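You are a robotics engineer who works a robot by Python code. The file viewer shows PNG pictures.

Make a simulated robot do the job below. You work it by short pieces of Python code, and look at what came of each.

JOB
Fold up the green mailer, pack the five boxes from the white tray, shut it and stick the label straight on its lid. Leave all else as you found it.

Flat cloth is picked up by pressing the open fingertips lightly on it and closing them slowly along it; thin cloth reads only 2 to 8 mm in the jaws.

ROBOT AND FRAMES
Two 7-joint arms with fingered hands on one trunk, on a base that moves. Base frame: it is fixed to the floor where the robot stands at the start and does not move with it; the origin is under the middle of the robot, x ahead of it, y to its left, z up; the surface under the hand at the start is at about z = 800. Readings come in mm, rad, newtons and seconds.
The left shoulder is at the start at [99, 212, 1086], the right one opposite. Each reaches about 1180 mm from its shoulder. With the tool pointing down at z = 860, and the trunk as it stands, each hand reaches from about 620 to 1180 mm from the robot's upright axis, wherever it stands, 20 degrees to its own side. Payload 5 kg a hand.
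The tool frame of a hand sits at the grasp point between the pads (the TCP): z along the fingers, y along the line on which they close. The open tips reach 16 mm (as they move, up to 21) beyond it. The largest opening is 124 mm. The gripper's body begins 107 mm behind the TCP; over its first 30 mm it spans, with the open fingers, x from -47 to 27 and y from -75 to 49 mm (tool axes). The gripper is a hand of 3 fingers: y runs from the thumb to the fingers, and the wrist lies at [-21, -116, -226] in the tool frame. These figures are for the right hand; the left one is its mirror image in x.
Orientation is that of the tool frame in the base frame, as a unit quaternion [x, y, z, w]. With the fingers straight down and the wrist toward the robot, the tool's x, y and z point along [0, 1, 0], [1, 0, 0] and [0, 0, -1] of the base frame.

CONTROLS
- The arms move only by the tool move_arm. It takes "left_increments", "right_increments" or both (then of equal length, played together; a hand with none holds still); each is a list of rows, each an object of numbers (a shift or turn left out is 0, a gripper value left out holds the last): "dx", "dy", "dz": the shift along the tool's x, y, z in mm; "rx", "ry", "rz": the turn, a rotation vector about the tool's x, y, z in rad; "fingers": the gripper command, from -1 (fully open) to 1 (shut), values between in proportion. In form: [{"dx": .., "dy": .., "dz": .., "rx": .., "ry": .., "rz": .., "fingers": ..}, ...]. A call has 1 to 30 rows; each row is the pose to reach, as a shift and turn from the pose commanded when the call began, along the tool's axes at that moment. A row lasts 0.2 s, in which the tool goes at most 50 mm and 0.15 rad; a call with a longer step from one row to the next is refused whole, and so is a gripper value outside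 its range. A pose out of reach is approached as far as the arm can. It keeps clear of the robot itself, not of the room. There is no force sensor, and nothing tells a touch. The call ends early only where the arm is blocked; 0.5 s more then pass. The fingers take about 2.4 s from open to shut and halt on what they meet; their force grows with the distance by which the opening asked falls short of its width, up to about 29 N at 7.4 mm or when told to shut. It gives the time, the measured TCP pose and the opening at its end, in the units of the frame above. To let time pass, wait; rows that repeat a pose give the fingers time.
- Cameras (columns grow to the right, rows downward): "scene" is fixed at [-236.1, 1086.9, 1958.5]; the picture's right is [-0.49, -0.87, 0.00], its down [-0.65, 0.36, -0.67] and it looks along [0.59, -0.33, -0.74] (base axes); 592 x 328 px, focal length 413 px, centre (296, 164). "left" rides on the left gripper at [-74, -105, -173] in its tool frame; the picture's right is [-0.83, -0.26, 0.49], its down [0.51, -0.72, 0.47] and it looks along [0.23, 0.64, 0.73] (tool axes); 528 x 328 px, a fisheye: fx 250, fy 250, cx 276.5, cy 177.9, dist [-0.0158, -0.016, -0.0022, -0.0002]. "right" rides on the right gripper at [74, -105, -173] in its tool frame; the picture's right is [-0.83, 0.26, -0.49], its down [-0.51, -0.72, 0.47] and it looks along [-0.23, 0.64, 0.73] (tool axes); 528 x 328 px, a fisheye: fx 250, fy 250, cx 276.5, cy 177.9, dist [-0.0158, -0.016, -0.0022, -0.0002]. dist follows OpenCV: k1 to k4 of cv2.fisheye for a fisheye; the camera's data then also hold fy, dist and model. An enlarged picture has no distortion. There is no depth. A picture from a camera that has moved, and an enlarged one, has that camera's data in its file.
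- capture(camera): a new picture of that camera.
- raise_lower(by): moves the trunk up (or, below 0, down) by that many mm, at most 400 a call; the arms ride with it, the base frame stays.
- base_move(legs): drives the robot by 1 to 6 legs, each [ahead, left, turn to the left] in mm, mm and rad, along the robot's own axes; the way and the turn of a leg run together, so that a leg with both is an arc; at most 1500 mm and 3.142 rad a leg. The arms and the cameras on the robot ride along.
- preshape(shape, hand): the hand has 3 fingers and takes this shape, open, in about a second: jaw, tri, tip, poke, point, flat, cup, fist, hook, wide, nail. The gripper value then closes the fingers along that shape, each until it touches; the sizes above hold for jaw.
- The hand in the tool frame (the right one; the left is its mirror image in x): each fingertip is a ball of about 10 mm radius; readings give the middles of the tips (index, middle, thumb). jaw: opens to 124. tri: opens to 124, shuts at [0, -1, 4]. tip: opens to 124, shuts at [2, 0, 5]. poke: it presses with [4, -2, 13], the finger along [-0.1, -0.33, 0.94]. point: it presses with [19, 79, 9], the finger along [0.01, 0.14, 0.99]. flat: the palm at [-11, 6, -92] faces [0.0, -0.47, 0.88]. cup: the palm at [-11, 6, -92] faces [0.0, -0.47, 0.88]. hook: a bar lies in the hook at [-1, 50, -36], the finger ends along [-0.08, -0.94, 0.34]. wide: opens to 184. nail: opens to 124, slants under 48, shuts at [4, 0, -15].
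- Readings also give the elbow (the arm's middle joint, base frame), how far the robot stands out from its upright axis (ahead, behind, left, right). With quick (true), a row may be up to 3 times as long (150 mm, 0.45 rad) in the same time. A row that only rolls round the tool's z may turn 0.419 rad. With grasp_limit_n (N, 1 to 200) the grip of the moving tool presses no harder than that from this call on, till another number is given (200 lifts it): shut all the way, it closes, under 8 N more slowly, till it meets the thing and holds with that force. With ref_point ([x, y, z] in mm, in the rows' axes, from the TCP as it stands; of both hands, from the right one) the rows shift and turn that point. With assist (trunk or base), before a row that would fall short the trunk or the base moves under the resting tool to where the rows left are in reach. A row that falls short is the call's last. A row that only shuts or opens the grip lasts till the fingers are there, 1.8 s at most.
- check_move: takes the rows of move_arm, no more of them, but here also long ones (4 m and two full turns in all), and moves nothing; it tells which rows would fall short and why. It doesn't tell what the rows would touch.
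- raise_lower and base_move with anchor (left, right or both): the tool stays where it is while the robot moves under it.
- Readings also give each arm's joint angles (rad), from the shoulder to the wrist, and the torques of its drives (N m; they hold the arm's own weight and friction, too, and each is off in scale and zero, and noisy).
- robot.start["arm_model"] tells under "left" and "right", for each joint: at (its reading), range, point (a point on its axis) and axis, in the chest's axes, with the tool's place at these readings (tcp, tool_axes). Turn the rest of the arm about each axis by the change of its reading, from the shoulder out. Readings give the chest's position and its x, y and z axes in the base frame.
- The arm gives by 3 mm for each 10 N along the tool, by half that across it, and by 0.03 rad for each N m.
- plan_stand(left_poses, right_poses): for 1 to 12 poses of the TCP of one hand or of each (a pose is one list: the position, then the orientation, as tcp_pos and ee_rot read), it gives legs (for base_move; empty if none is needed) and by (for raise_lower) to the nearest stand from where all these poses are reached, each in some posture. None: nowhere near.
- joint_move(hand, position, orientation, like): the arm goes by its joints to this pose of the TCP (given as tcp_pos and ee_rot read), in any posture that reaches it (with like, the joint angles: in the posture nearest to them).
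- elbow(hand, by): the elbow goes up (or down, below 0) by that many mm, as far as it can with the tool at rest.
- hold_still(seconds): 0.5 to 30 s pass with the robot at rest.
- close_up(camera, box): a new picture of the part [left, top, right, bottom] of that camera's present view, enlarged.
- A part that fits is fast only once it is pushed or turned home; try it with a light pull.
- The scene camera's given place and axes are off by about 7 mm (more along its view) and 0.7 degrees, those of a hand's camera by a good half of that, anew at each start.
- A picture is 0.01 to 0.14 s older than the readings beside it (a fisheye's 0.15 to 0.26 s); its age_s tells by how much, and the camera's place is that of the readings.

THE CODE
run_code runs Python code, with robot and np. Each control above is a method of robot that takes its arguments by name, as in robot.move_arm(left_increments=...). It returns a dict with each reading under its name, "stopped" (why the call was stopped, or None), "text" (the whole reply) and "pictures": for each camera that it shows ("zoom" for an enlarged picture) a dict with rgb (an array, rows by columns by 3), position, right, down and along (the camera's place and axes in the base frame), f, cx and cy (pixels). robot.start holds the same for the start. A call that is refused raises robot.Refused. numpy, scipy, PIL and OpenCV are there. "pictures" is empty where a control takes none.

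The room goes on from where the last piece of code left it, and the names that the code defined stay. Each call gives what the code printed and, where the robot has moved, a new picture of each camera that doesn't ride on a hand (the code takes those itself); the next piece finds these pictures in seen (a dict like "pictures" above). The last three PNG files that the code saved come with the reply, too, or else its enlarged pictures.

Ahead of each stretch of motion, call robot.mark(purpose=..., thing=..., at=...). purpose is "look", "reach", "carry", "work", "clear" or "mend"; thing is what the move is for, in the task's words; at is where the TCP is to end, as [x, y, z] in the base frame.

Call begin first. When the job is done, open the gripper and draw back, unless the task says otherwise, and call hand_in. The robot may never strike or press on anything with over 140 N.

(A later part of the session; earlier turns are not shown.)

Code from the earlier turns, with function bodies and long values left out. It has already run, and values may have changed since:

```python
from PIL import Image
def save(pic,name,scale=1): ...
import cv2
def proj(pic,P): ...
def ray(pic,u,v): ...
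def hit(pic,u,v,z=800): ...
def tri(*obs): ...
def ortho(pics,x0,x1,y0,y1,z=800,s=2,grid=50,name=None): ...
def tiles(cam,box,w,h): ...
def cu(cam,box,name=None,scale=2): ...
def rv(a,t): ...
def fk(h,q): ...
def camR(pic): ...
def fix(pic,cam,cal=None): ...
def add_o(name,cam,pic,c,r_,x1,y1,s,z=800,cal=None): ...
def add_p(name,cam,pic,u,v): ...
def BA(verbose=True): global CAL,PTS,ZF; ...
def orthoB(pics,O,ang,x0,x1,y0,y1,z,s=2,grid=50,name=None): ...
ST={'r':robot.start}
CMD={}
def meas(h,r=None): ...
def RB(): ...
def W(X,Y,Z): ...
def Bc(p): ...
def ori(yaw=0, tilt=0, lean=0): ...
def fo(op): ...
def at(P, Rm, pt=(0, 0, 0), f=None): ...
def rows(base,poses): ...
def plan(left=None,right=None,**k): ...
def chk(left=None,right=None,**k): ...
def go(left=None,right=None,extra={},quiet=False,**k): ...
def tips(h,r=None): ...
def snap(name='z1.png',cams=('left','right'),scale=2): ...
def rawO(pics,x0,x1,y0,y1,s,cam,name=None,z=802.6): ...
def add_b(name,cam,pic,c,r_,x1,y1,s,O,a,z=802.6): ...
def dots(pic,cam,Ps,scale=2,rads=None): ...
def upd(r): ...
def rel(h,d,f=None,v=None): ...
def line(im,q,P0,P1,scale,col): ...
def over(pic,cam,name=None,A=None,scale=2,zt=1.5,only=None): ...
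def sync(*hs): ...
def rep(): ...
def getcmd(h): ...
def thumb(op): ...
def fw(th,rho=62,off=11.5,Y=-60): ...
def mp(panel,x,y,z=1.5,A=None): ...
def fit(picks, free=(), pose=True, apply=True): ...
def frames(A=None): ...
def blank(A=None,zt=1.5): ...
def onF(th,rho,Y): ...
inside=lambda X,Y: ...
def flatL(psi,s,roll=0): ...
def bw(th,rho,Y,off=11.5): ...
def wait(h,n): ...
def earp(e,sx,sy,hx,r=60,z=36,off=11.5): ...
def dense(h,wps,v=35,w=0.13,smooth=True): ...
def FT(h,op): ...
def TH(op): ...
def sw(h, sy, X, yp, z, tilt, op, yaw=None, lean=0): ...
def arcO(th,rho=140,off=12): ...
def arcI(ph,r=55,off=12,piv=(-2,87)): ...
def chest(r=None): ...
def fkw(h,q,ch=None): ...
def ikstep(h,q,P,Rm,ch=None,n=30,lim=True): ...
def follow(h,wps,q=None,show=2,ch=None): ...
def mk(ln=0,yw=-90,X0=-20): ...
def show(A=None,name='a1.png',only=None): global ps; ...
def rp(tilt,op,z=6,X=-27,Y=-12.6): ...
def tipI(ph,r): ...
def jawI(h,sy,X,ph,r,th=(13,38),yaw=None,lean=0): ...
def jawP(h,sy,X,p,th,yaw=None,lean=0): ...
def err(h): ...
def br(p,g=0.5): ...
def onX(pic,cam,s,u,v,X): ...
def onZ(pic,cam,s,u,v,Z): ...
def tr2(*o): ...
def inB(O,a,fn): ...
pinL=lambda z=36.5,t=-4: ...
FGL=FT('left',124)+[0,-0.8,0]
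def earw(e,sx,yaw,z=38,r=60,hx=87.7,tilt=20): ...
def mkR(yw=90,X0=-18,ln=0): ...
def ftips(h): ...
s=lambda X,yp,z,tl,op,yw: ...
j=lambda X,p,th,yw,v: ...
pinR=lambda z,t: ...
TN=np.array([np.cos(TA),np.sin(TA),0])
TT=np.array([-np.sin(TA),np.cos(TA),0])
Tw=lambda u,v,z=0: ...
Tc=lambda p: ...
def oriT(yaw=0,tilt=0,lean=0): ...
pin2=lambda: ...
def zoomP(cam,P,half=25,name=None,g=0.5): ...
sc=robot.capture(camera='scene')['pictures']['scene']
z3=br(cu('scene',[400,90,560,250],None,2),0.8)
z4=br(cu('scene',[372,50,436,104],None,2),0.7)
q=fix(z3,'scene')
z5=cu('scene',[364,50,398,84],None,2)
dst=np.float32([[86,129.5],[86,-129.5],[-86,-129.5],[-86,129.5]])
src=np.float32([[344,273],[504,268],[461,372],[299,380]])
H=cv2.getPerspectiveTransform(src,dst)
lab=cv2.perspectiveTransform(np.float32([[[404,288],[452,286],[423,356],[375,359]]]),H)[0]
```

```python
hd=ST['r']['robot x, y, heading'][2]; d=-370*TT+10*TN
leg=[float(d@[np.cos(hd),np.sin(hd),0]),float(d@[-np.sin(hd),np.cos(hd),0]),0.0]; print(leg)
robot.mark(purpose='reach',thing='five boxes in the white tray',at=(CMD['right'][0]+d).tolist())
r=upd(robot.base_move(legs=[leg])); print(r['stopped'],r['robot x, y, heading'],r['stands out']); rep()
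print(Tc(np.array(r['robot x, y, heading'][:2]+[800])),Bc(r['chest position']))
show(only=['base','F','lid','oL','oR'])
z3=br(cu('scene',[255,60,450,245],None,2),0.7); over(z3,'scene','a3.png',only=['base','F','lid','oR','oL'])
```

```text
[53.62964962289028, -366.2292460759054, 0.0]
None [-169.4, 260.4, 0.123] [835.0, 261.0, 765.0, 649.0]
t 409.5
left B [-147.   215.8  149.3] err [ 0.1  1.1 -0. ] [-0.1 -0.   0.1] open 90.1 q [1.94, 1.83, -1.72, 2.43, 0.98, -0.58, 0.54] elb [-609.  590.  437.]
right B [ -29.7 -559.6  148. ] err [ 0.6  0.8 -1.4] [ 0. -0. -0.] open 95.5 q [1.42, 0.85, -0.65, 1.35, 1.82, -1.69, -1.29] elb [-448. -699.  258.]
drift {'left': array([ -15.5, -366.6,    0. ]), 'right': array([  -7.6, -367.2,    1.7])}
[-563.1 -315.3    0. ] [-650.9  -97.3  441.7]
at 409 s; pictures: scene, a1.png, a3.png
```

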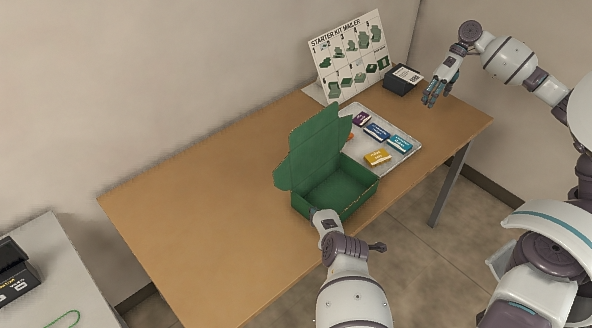

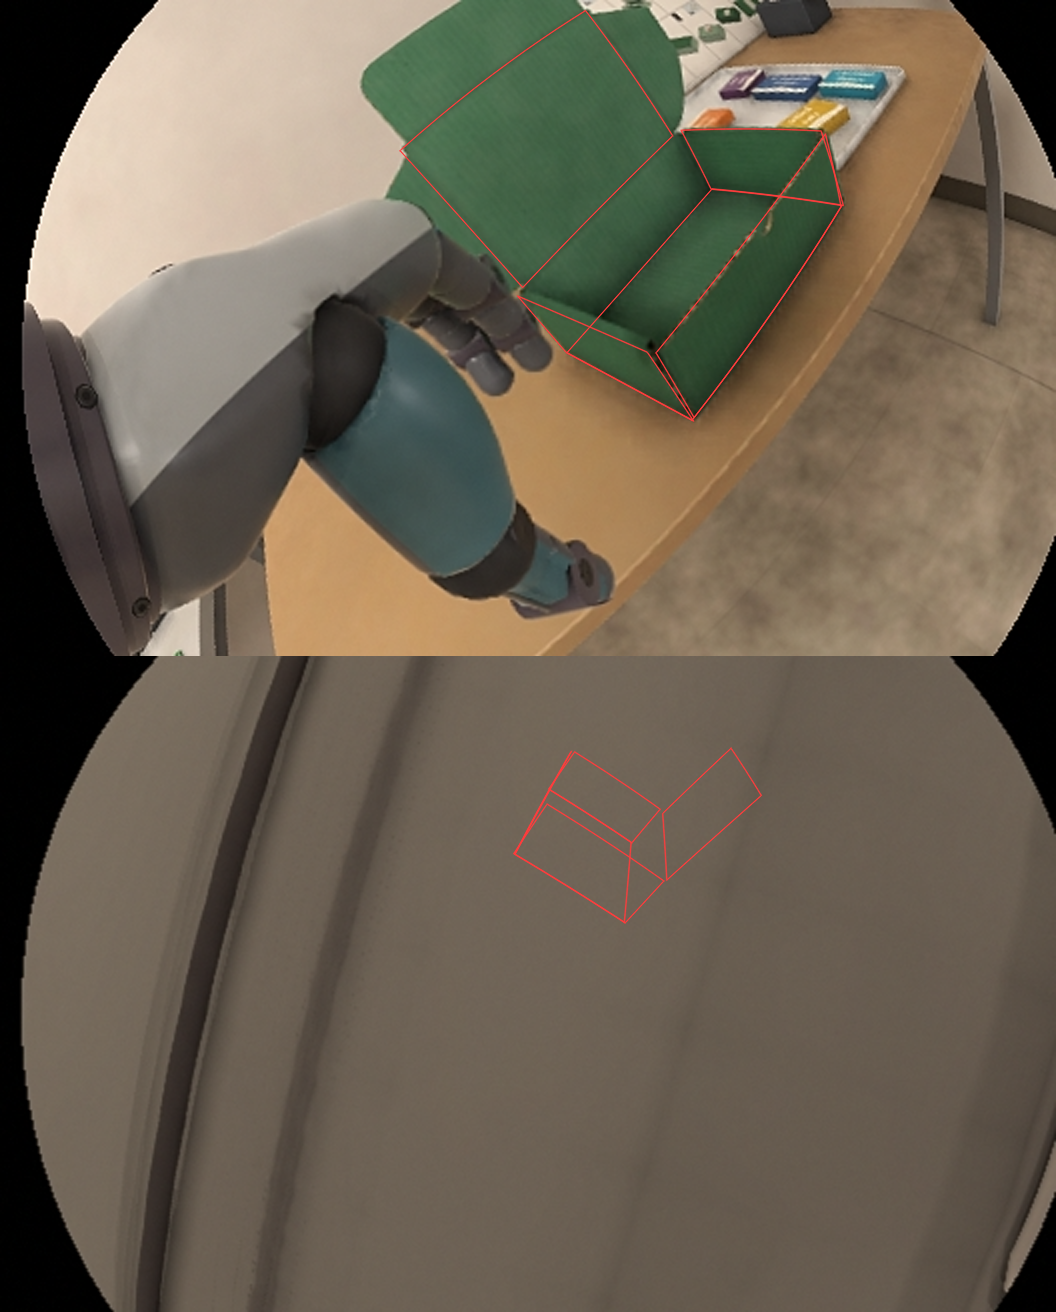

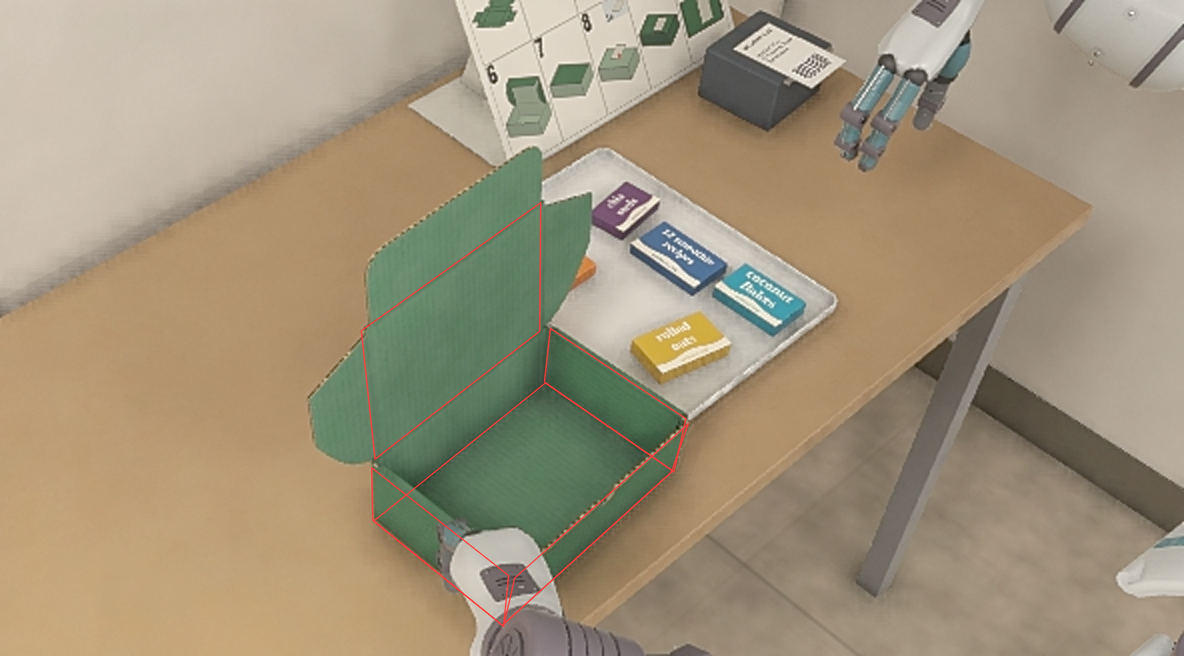

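```python
zl=br(cu('left',[250,55,430,225],None,2),0.6); save(zl,'a1.png',2)
zc=br(cu('scene',[265,135,385,235],None,2),0.7); save(zc,'a3.png',2)
zt=cu('left',[335,20,460,90],None,2); save(zt,'a2.png',2)
```

```text
at 409 s; pictures: a1.png, a3.png, a2.png
```

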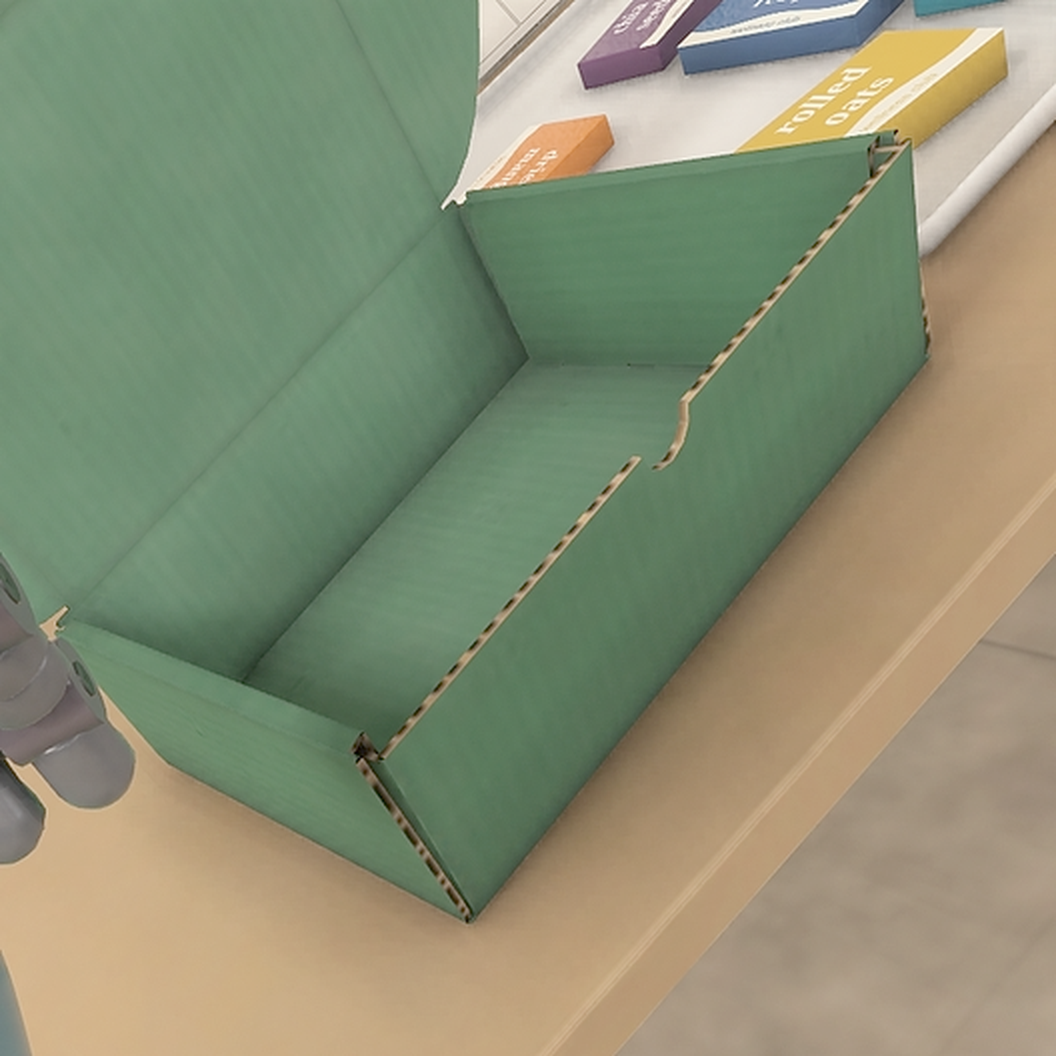

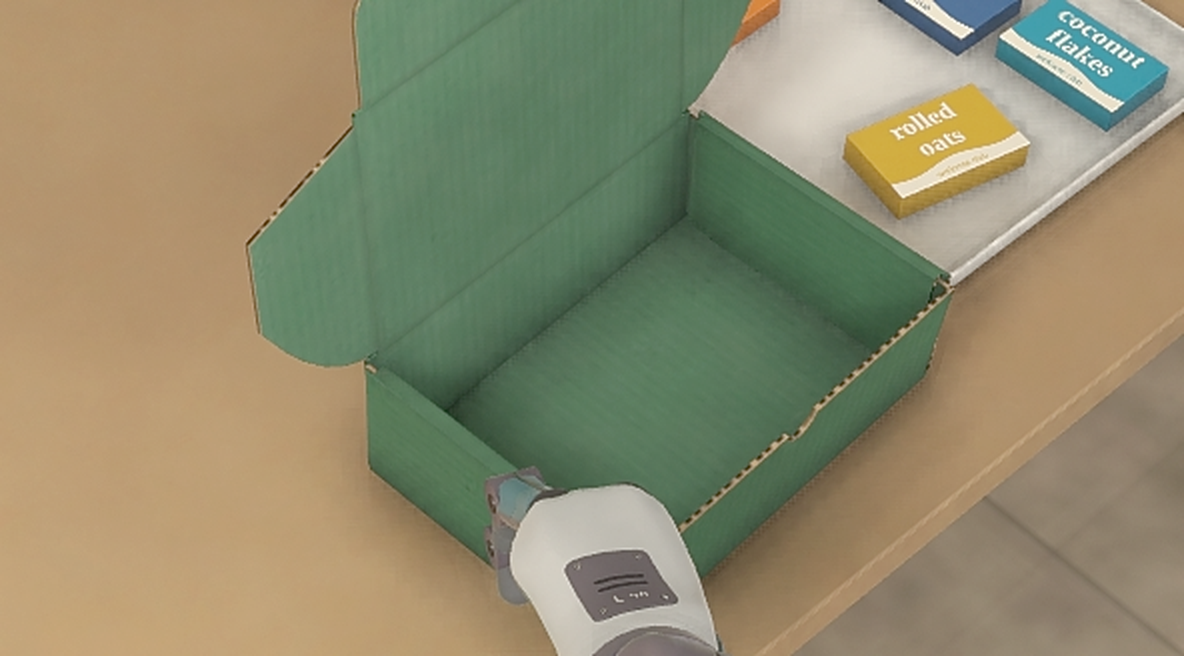

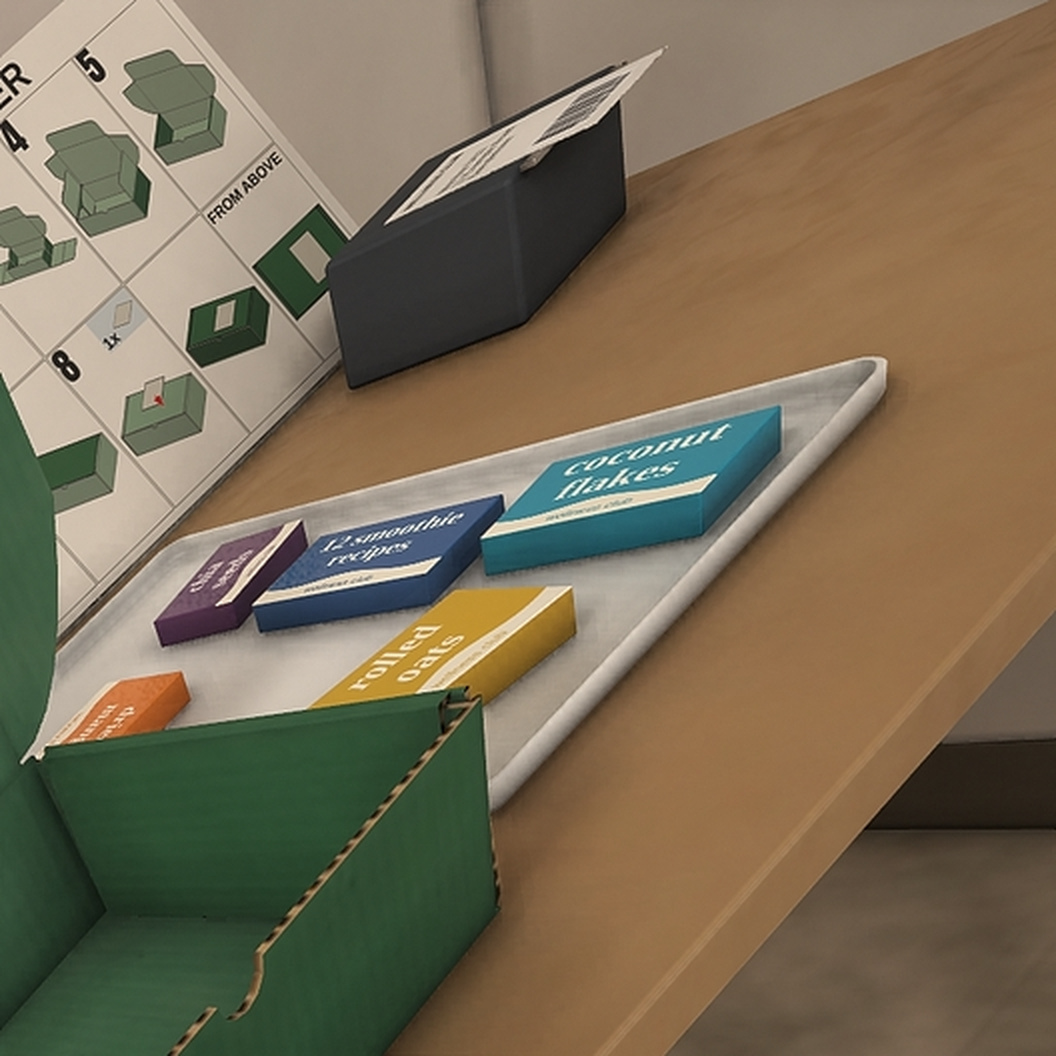

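```python
S=robot.capture(camera='scene')['pictures']['scene']; save(S,'s.png',2)
L=robot.capture(camera='left')['pictures']['left']; save(L,'l.png',2)
zc=zoomP('scene',W(0,0,60),45,'zc.png',0.8)
```

```text
at 409 s; pictures: s.png, l.png, zc.png
```

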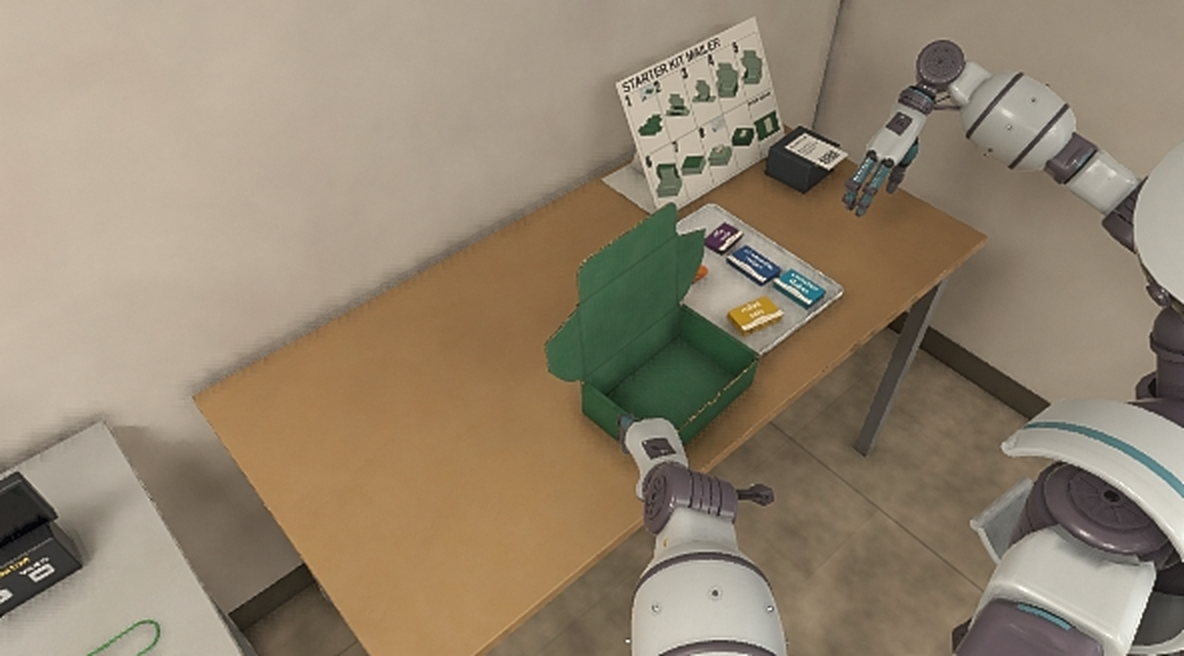

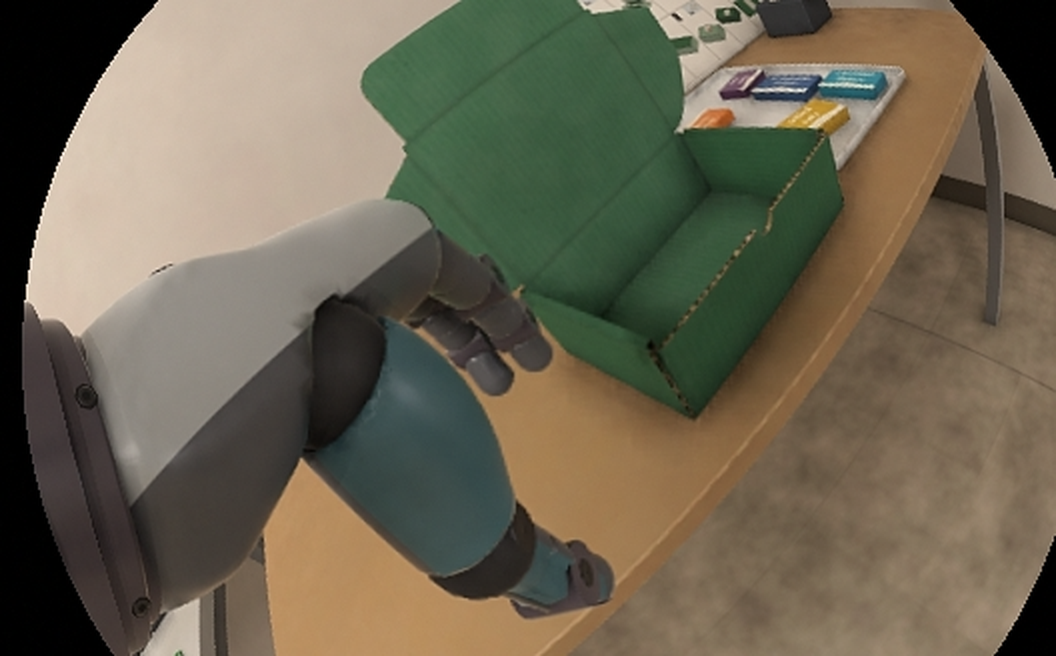

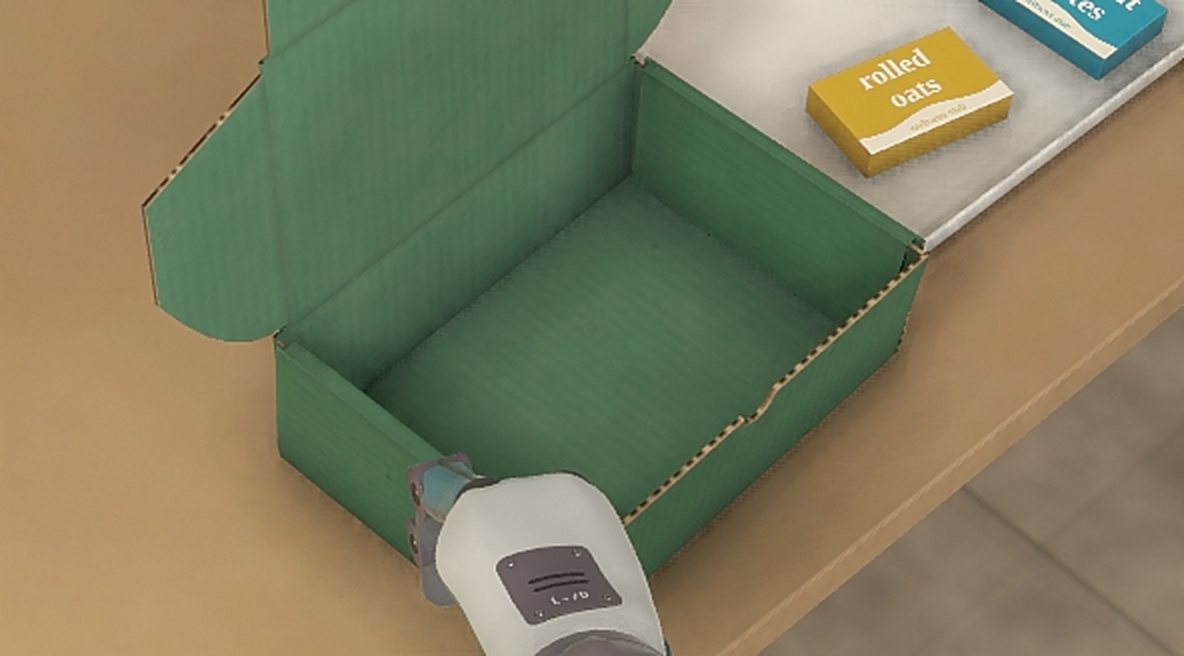

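```python
zl=br(cu('left',[230,50,440,230],None,2),0.7)
print(zl['rgb'].shape)
over(zl,'left','o1.png',only=['base','F','B','lid','oL','oR','sL','sR','dR','dL','tuck'])
over(zc,'scene','o2.png',only=['base','F','B','lid','oL','oR','sL','sR','dR','dL'])
save(zl,'zl.png',2)
```

```text
(528, 528, 3)
at 409 s; pictures: o1.png, o2.png, zl.png
```

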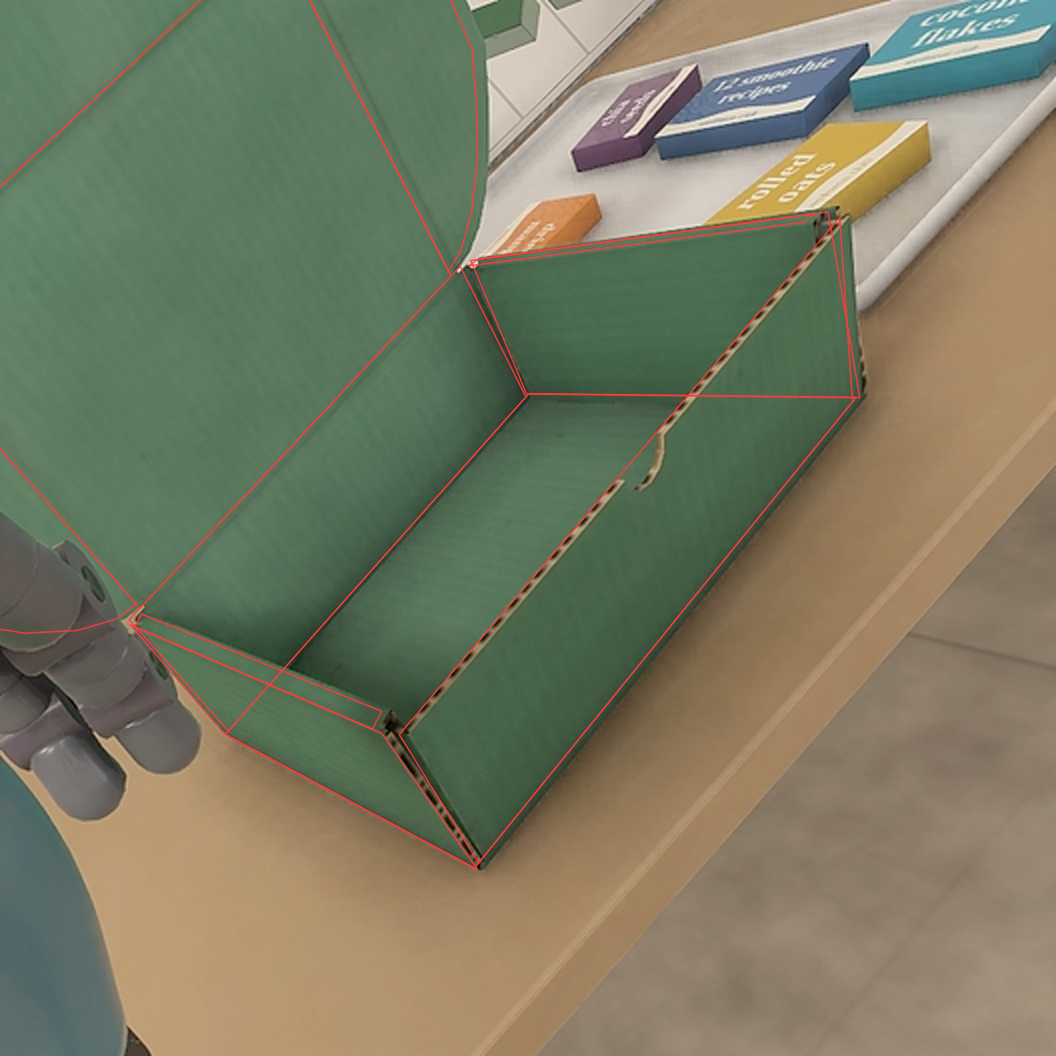

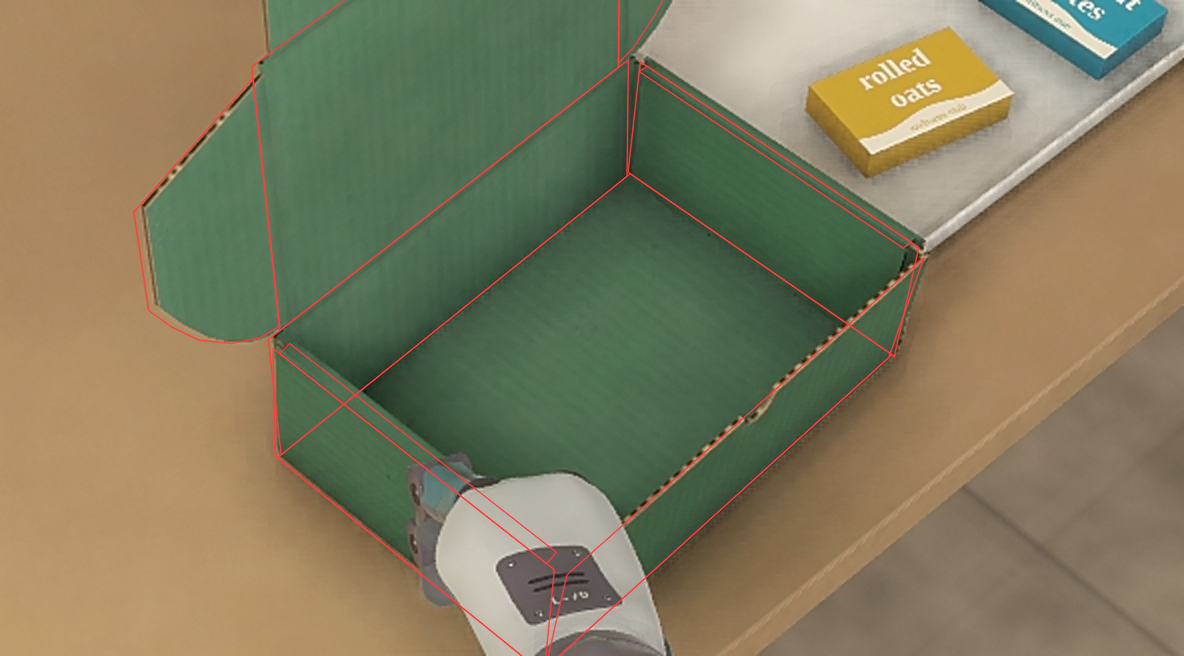

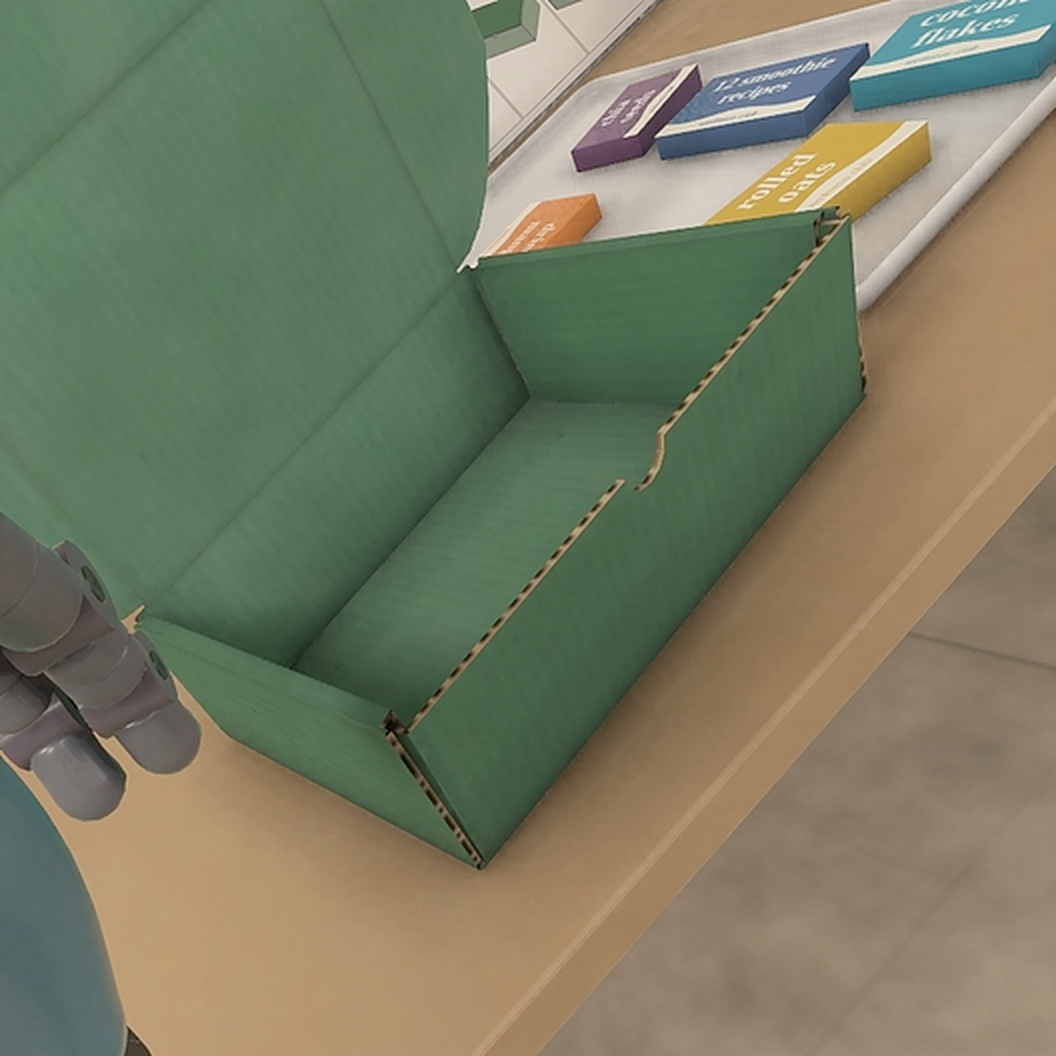

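```python
Rp=ori(-90,12)
w=[at((-60,175,140),ori(-60,12),FGL,-1), at((0,124.5,118),Rp,FGL,-1), at((0,124.5,101),Rp,FGL,-1)+(12,)]
print(tips('left').round(0))
for x in w: print(Bc(x[0]).round(0))
chk(left=w); q=follow('left',w)
print(ST['r']['text'][:1500])
```

```text
[[-103.  184.  156.]
 [ -91.  203.  156.]
 [-195.  241.  134.]]
[-98. 234. 130.]
[ -3. 195. 108.]
[ -3. 195.  91.]
10 rows: every row is in reach
left fingertips at the last pose, as now bent (base frame): [[431.0, 680.0, 897.0], [453.0, 687.0, 897.0], [407.0, 787.0, 875.0]]
1 [ 1.9  1.8 -1.7  2.4  1.3 -0.5  0.2] 0.0 elb [-607.  588.  445.]
3 [ 1.9  1.8 -1.6  2.2  1.8 -0.5 -0.5] 0.0 elb [-575.  588.  442.]
5 [ 1.9  1.6 -1.7  2.   2.1 -0.7 -1. ] 0.0 elb [-520.  582.  429.]
7 [ 1.9  1.4 -1.7  1.8  2.3 -0.9 -1.2] 0.0 elb [-426.  556.  415.]
9 [ 1.9  1.3 -1.7  1.6  2.4 -1.  -1.4] 0.0 elb [-374.  532.  405.]
10 [ 1.9  1.3 -1.7  1.6  2.4 -1.  -1.4] 0.0 elb [-372.  531.  402.]
time_s: 409.5
left_tcp_pos: [278.9, 713.3, 949.3]
left_ee_rot: [0.77, 0.63, 0.066, 0.081]
left_opening: 90.1
left_shape: jaw
left_fingertips: [[-7.7, 54.5, 4.6], [15.1, 55.2, 5.0], [0.2, -56.1, 3.7]]
left_joint angles: [1.937, 1.834, -1.723, 2.433, 0.979, -0.581, 0.541]
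left_joint torques: [7.49, 2.38, 14.75, 2.57, -0.29, 1.44, -0.23]
left_elbow: [-271.2, 939.5, 1236.9]
right_tcp_pos: [613.1, 3.8, 948.0]
right_ee_rot: [-0.115, 0.992, 0.053, -0.006]
right_opening: 95.5
right_shape: jaw
right_fingertips: [[8.1, 57.5, 4.8], [-15.4, 57.1, 4.0], [0.3, -58.4, 3.5]]
right_joint angles: [1.417, 0.852, -0.651, 1.346, 1.819, -1.689, -1.293]
right_joint torques: [39.67, 11.7, 15.29, 4.72, 1.32, 0.52, 0.89]
right_elbow: [252.1, -248.9, 1058.5]
trunk travel left (down, up): [-427.0, 137.0]
robot x, y, heading: [-169.4, 260.4, 0.123]
stands out: [835.0, 261.0, 765.0, 649.0]
chest position: [-114.4, 269.1, 1241.7]
chest axes: [[0.8785, 0.1081, -0.4653], [-0.1224, 0.9925, -0.0004], [0.4618, 0.0573, 0.8851]]
at 409 s; pictures: scene
```

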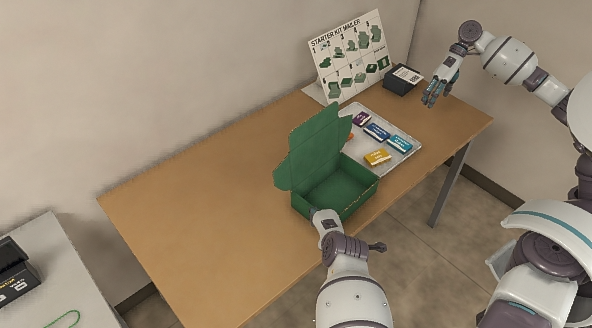

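```python
robot.mark(purpose='reach',thing='top of the green mailer\'s left wall',at=w[-1][0].round(0).tolist())
go(left=w)
print(tips('left').round(1), err('left').round(1))
L=robot.capture(camera='left')['pictures']['left']
za=zoomP('left',W(0,125,87),70,'za.png',0.7)
zc=zoomP('scene',W(0,125,70),25,'zc.png',0.7)
over(za,'left','o1.png',only=['sL','oL','F'])
```

```text
t 411.9
left B [ -1.6 196.   90.1] err [ 2.   0.2 -0.7] [-0.2  0.   0. ] open 118.0 q [1.87, 1.31, -1.66, 1.64, 2.39, -1.02, -1.44] elb [-370.  533.  402.]
right B [ -29.7 -560.   148.1] err [ 0.6  0.3 -1.3] [ 0. -0. -0.] open 95.5 q [1.42, 0.85, -0.65, 1.35, 1.82, -1.69, -1.29] elb [-448. -699.  258.]
drift {'left': array([-0.1,  0.8,  0.3]), 'right': array([0., 0., 0.])}
[[-10.1 127.7 100.6]
 [ 13.3 124.3 100.5]
 [ -2.  265.9  73.2]] [ 2.   0.2 -0.7]
at 412 s; pictures: scene, za.png, zc.png, o1.png
```

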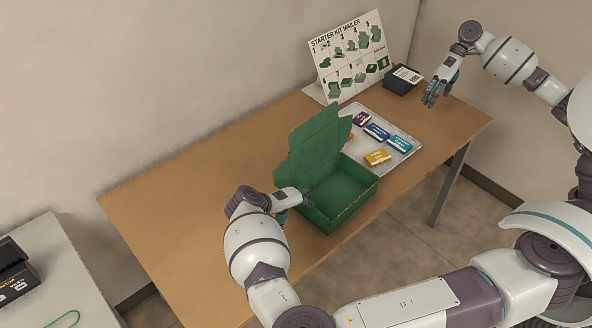

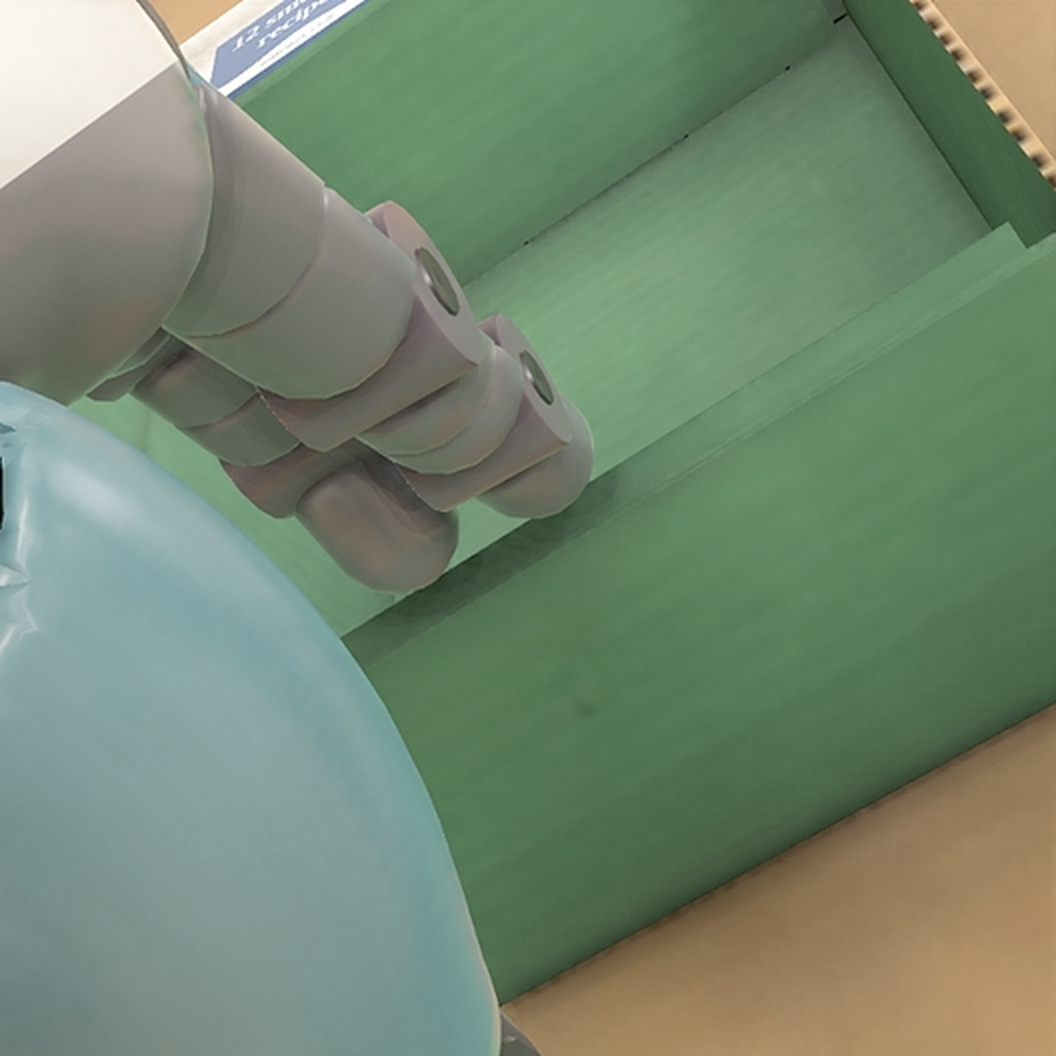

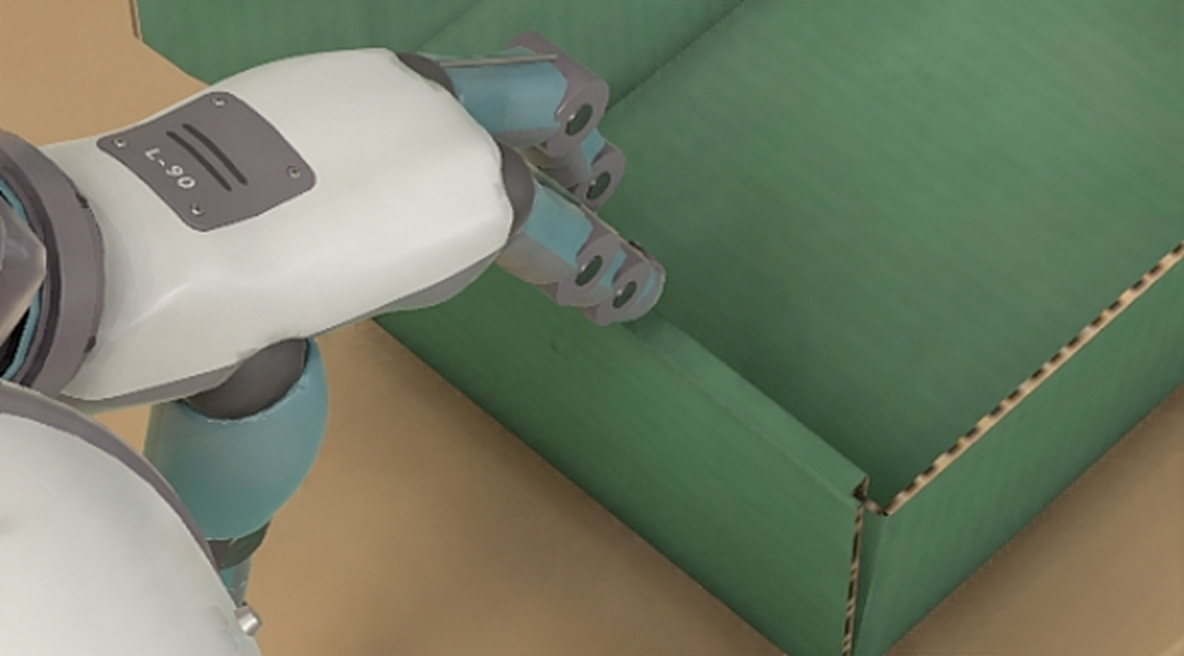

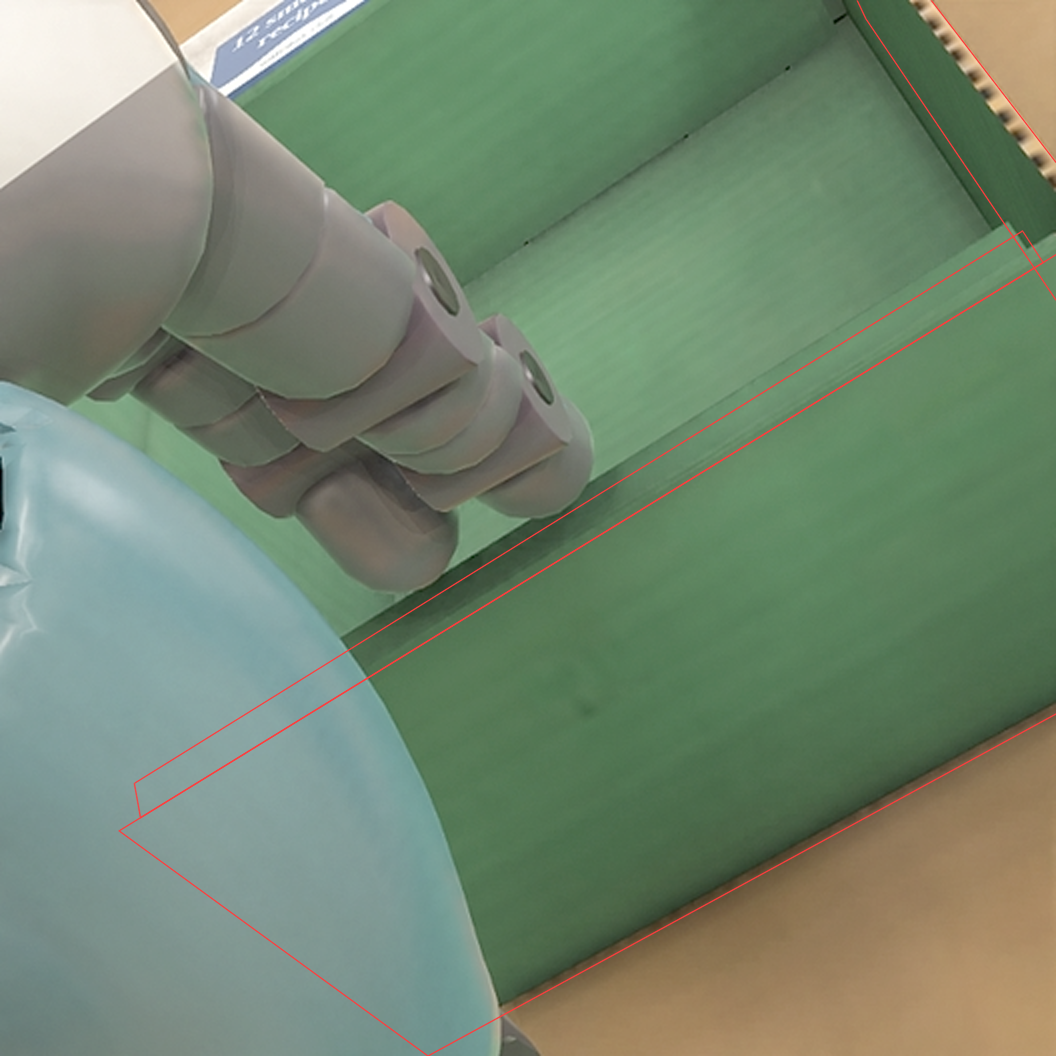

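```python
for u,v,Z in [(500,1002,0.5),(1050,706,0.5),(345,636,87),(1008,224,87),(1027,250,84.5),(370,668,84.5)]:
    print(u,v,onZ(za,'left',2,u,v,Z).round(1))
for u,v,Z in [(527,243,3),(686,137,3),(789,68,3)]:
    print('slot',onZ(za,'left',2,u,v,Z).round(1))
print(ftips('left').round(1))
print(tr2((za,'left',2,1008,224),(zc,'scene',2,866,477)))
```

```text
500 1002 [ 69.5 124.1   0.5]
1050 706 [-46.3 125.1   0.5]
345 636 [ 37.  120.4  87. ]
1008 224 [-80.3 120.8  87. ]
1027 250 [-80.6 125.   84.5]
370 668 [ 34.4 127.6  84.5]
slot [  29.5 -123.7    3. ]
slot [ -25.7 -123.4    3. ]
slot [ -59.9 -123.3    3. ]
[[-12.6 127.4 101. ]
 [ 11.5 124.4 101. ]
 [ -3.7 265.6  74. ]]
(array([-81.1, 117.6,  84.1]), array([0.9, 0.9]))
at 412 s; pictures: scene
```

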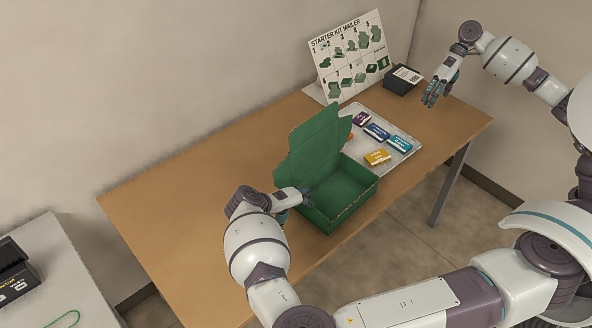

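```python
z1=zoomP('left',W(0,123,90),30,None,0.7)
im=over(z1,'left',None,only=['sL'])
q=fix(z1,'left')
for t in tips('left')[:2]:
    u=(np.array(proj(q,W(*t)))+.5)*2; d=np.linalg.norm(W(*t)-q['position'])
    cv2.circle(im,(int(u[0]),int(u[1])),int(10/d*q['f']*2),(255,255,0),1)
Image.fromarray(im).save('o1.png')
z2=zoomP('left',W(-82,123,80),22,'z2.png',0.7)
z3=zoomP('scene',W(-82,123,50),14,'z3.png',0.7)
```

```text
at 412 s; pictures: o1.png, z2.png, z3.png
```

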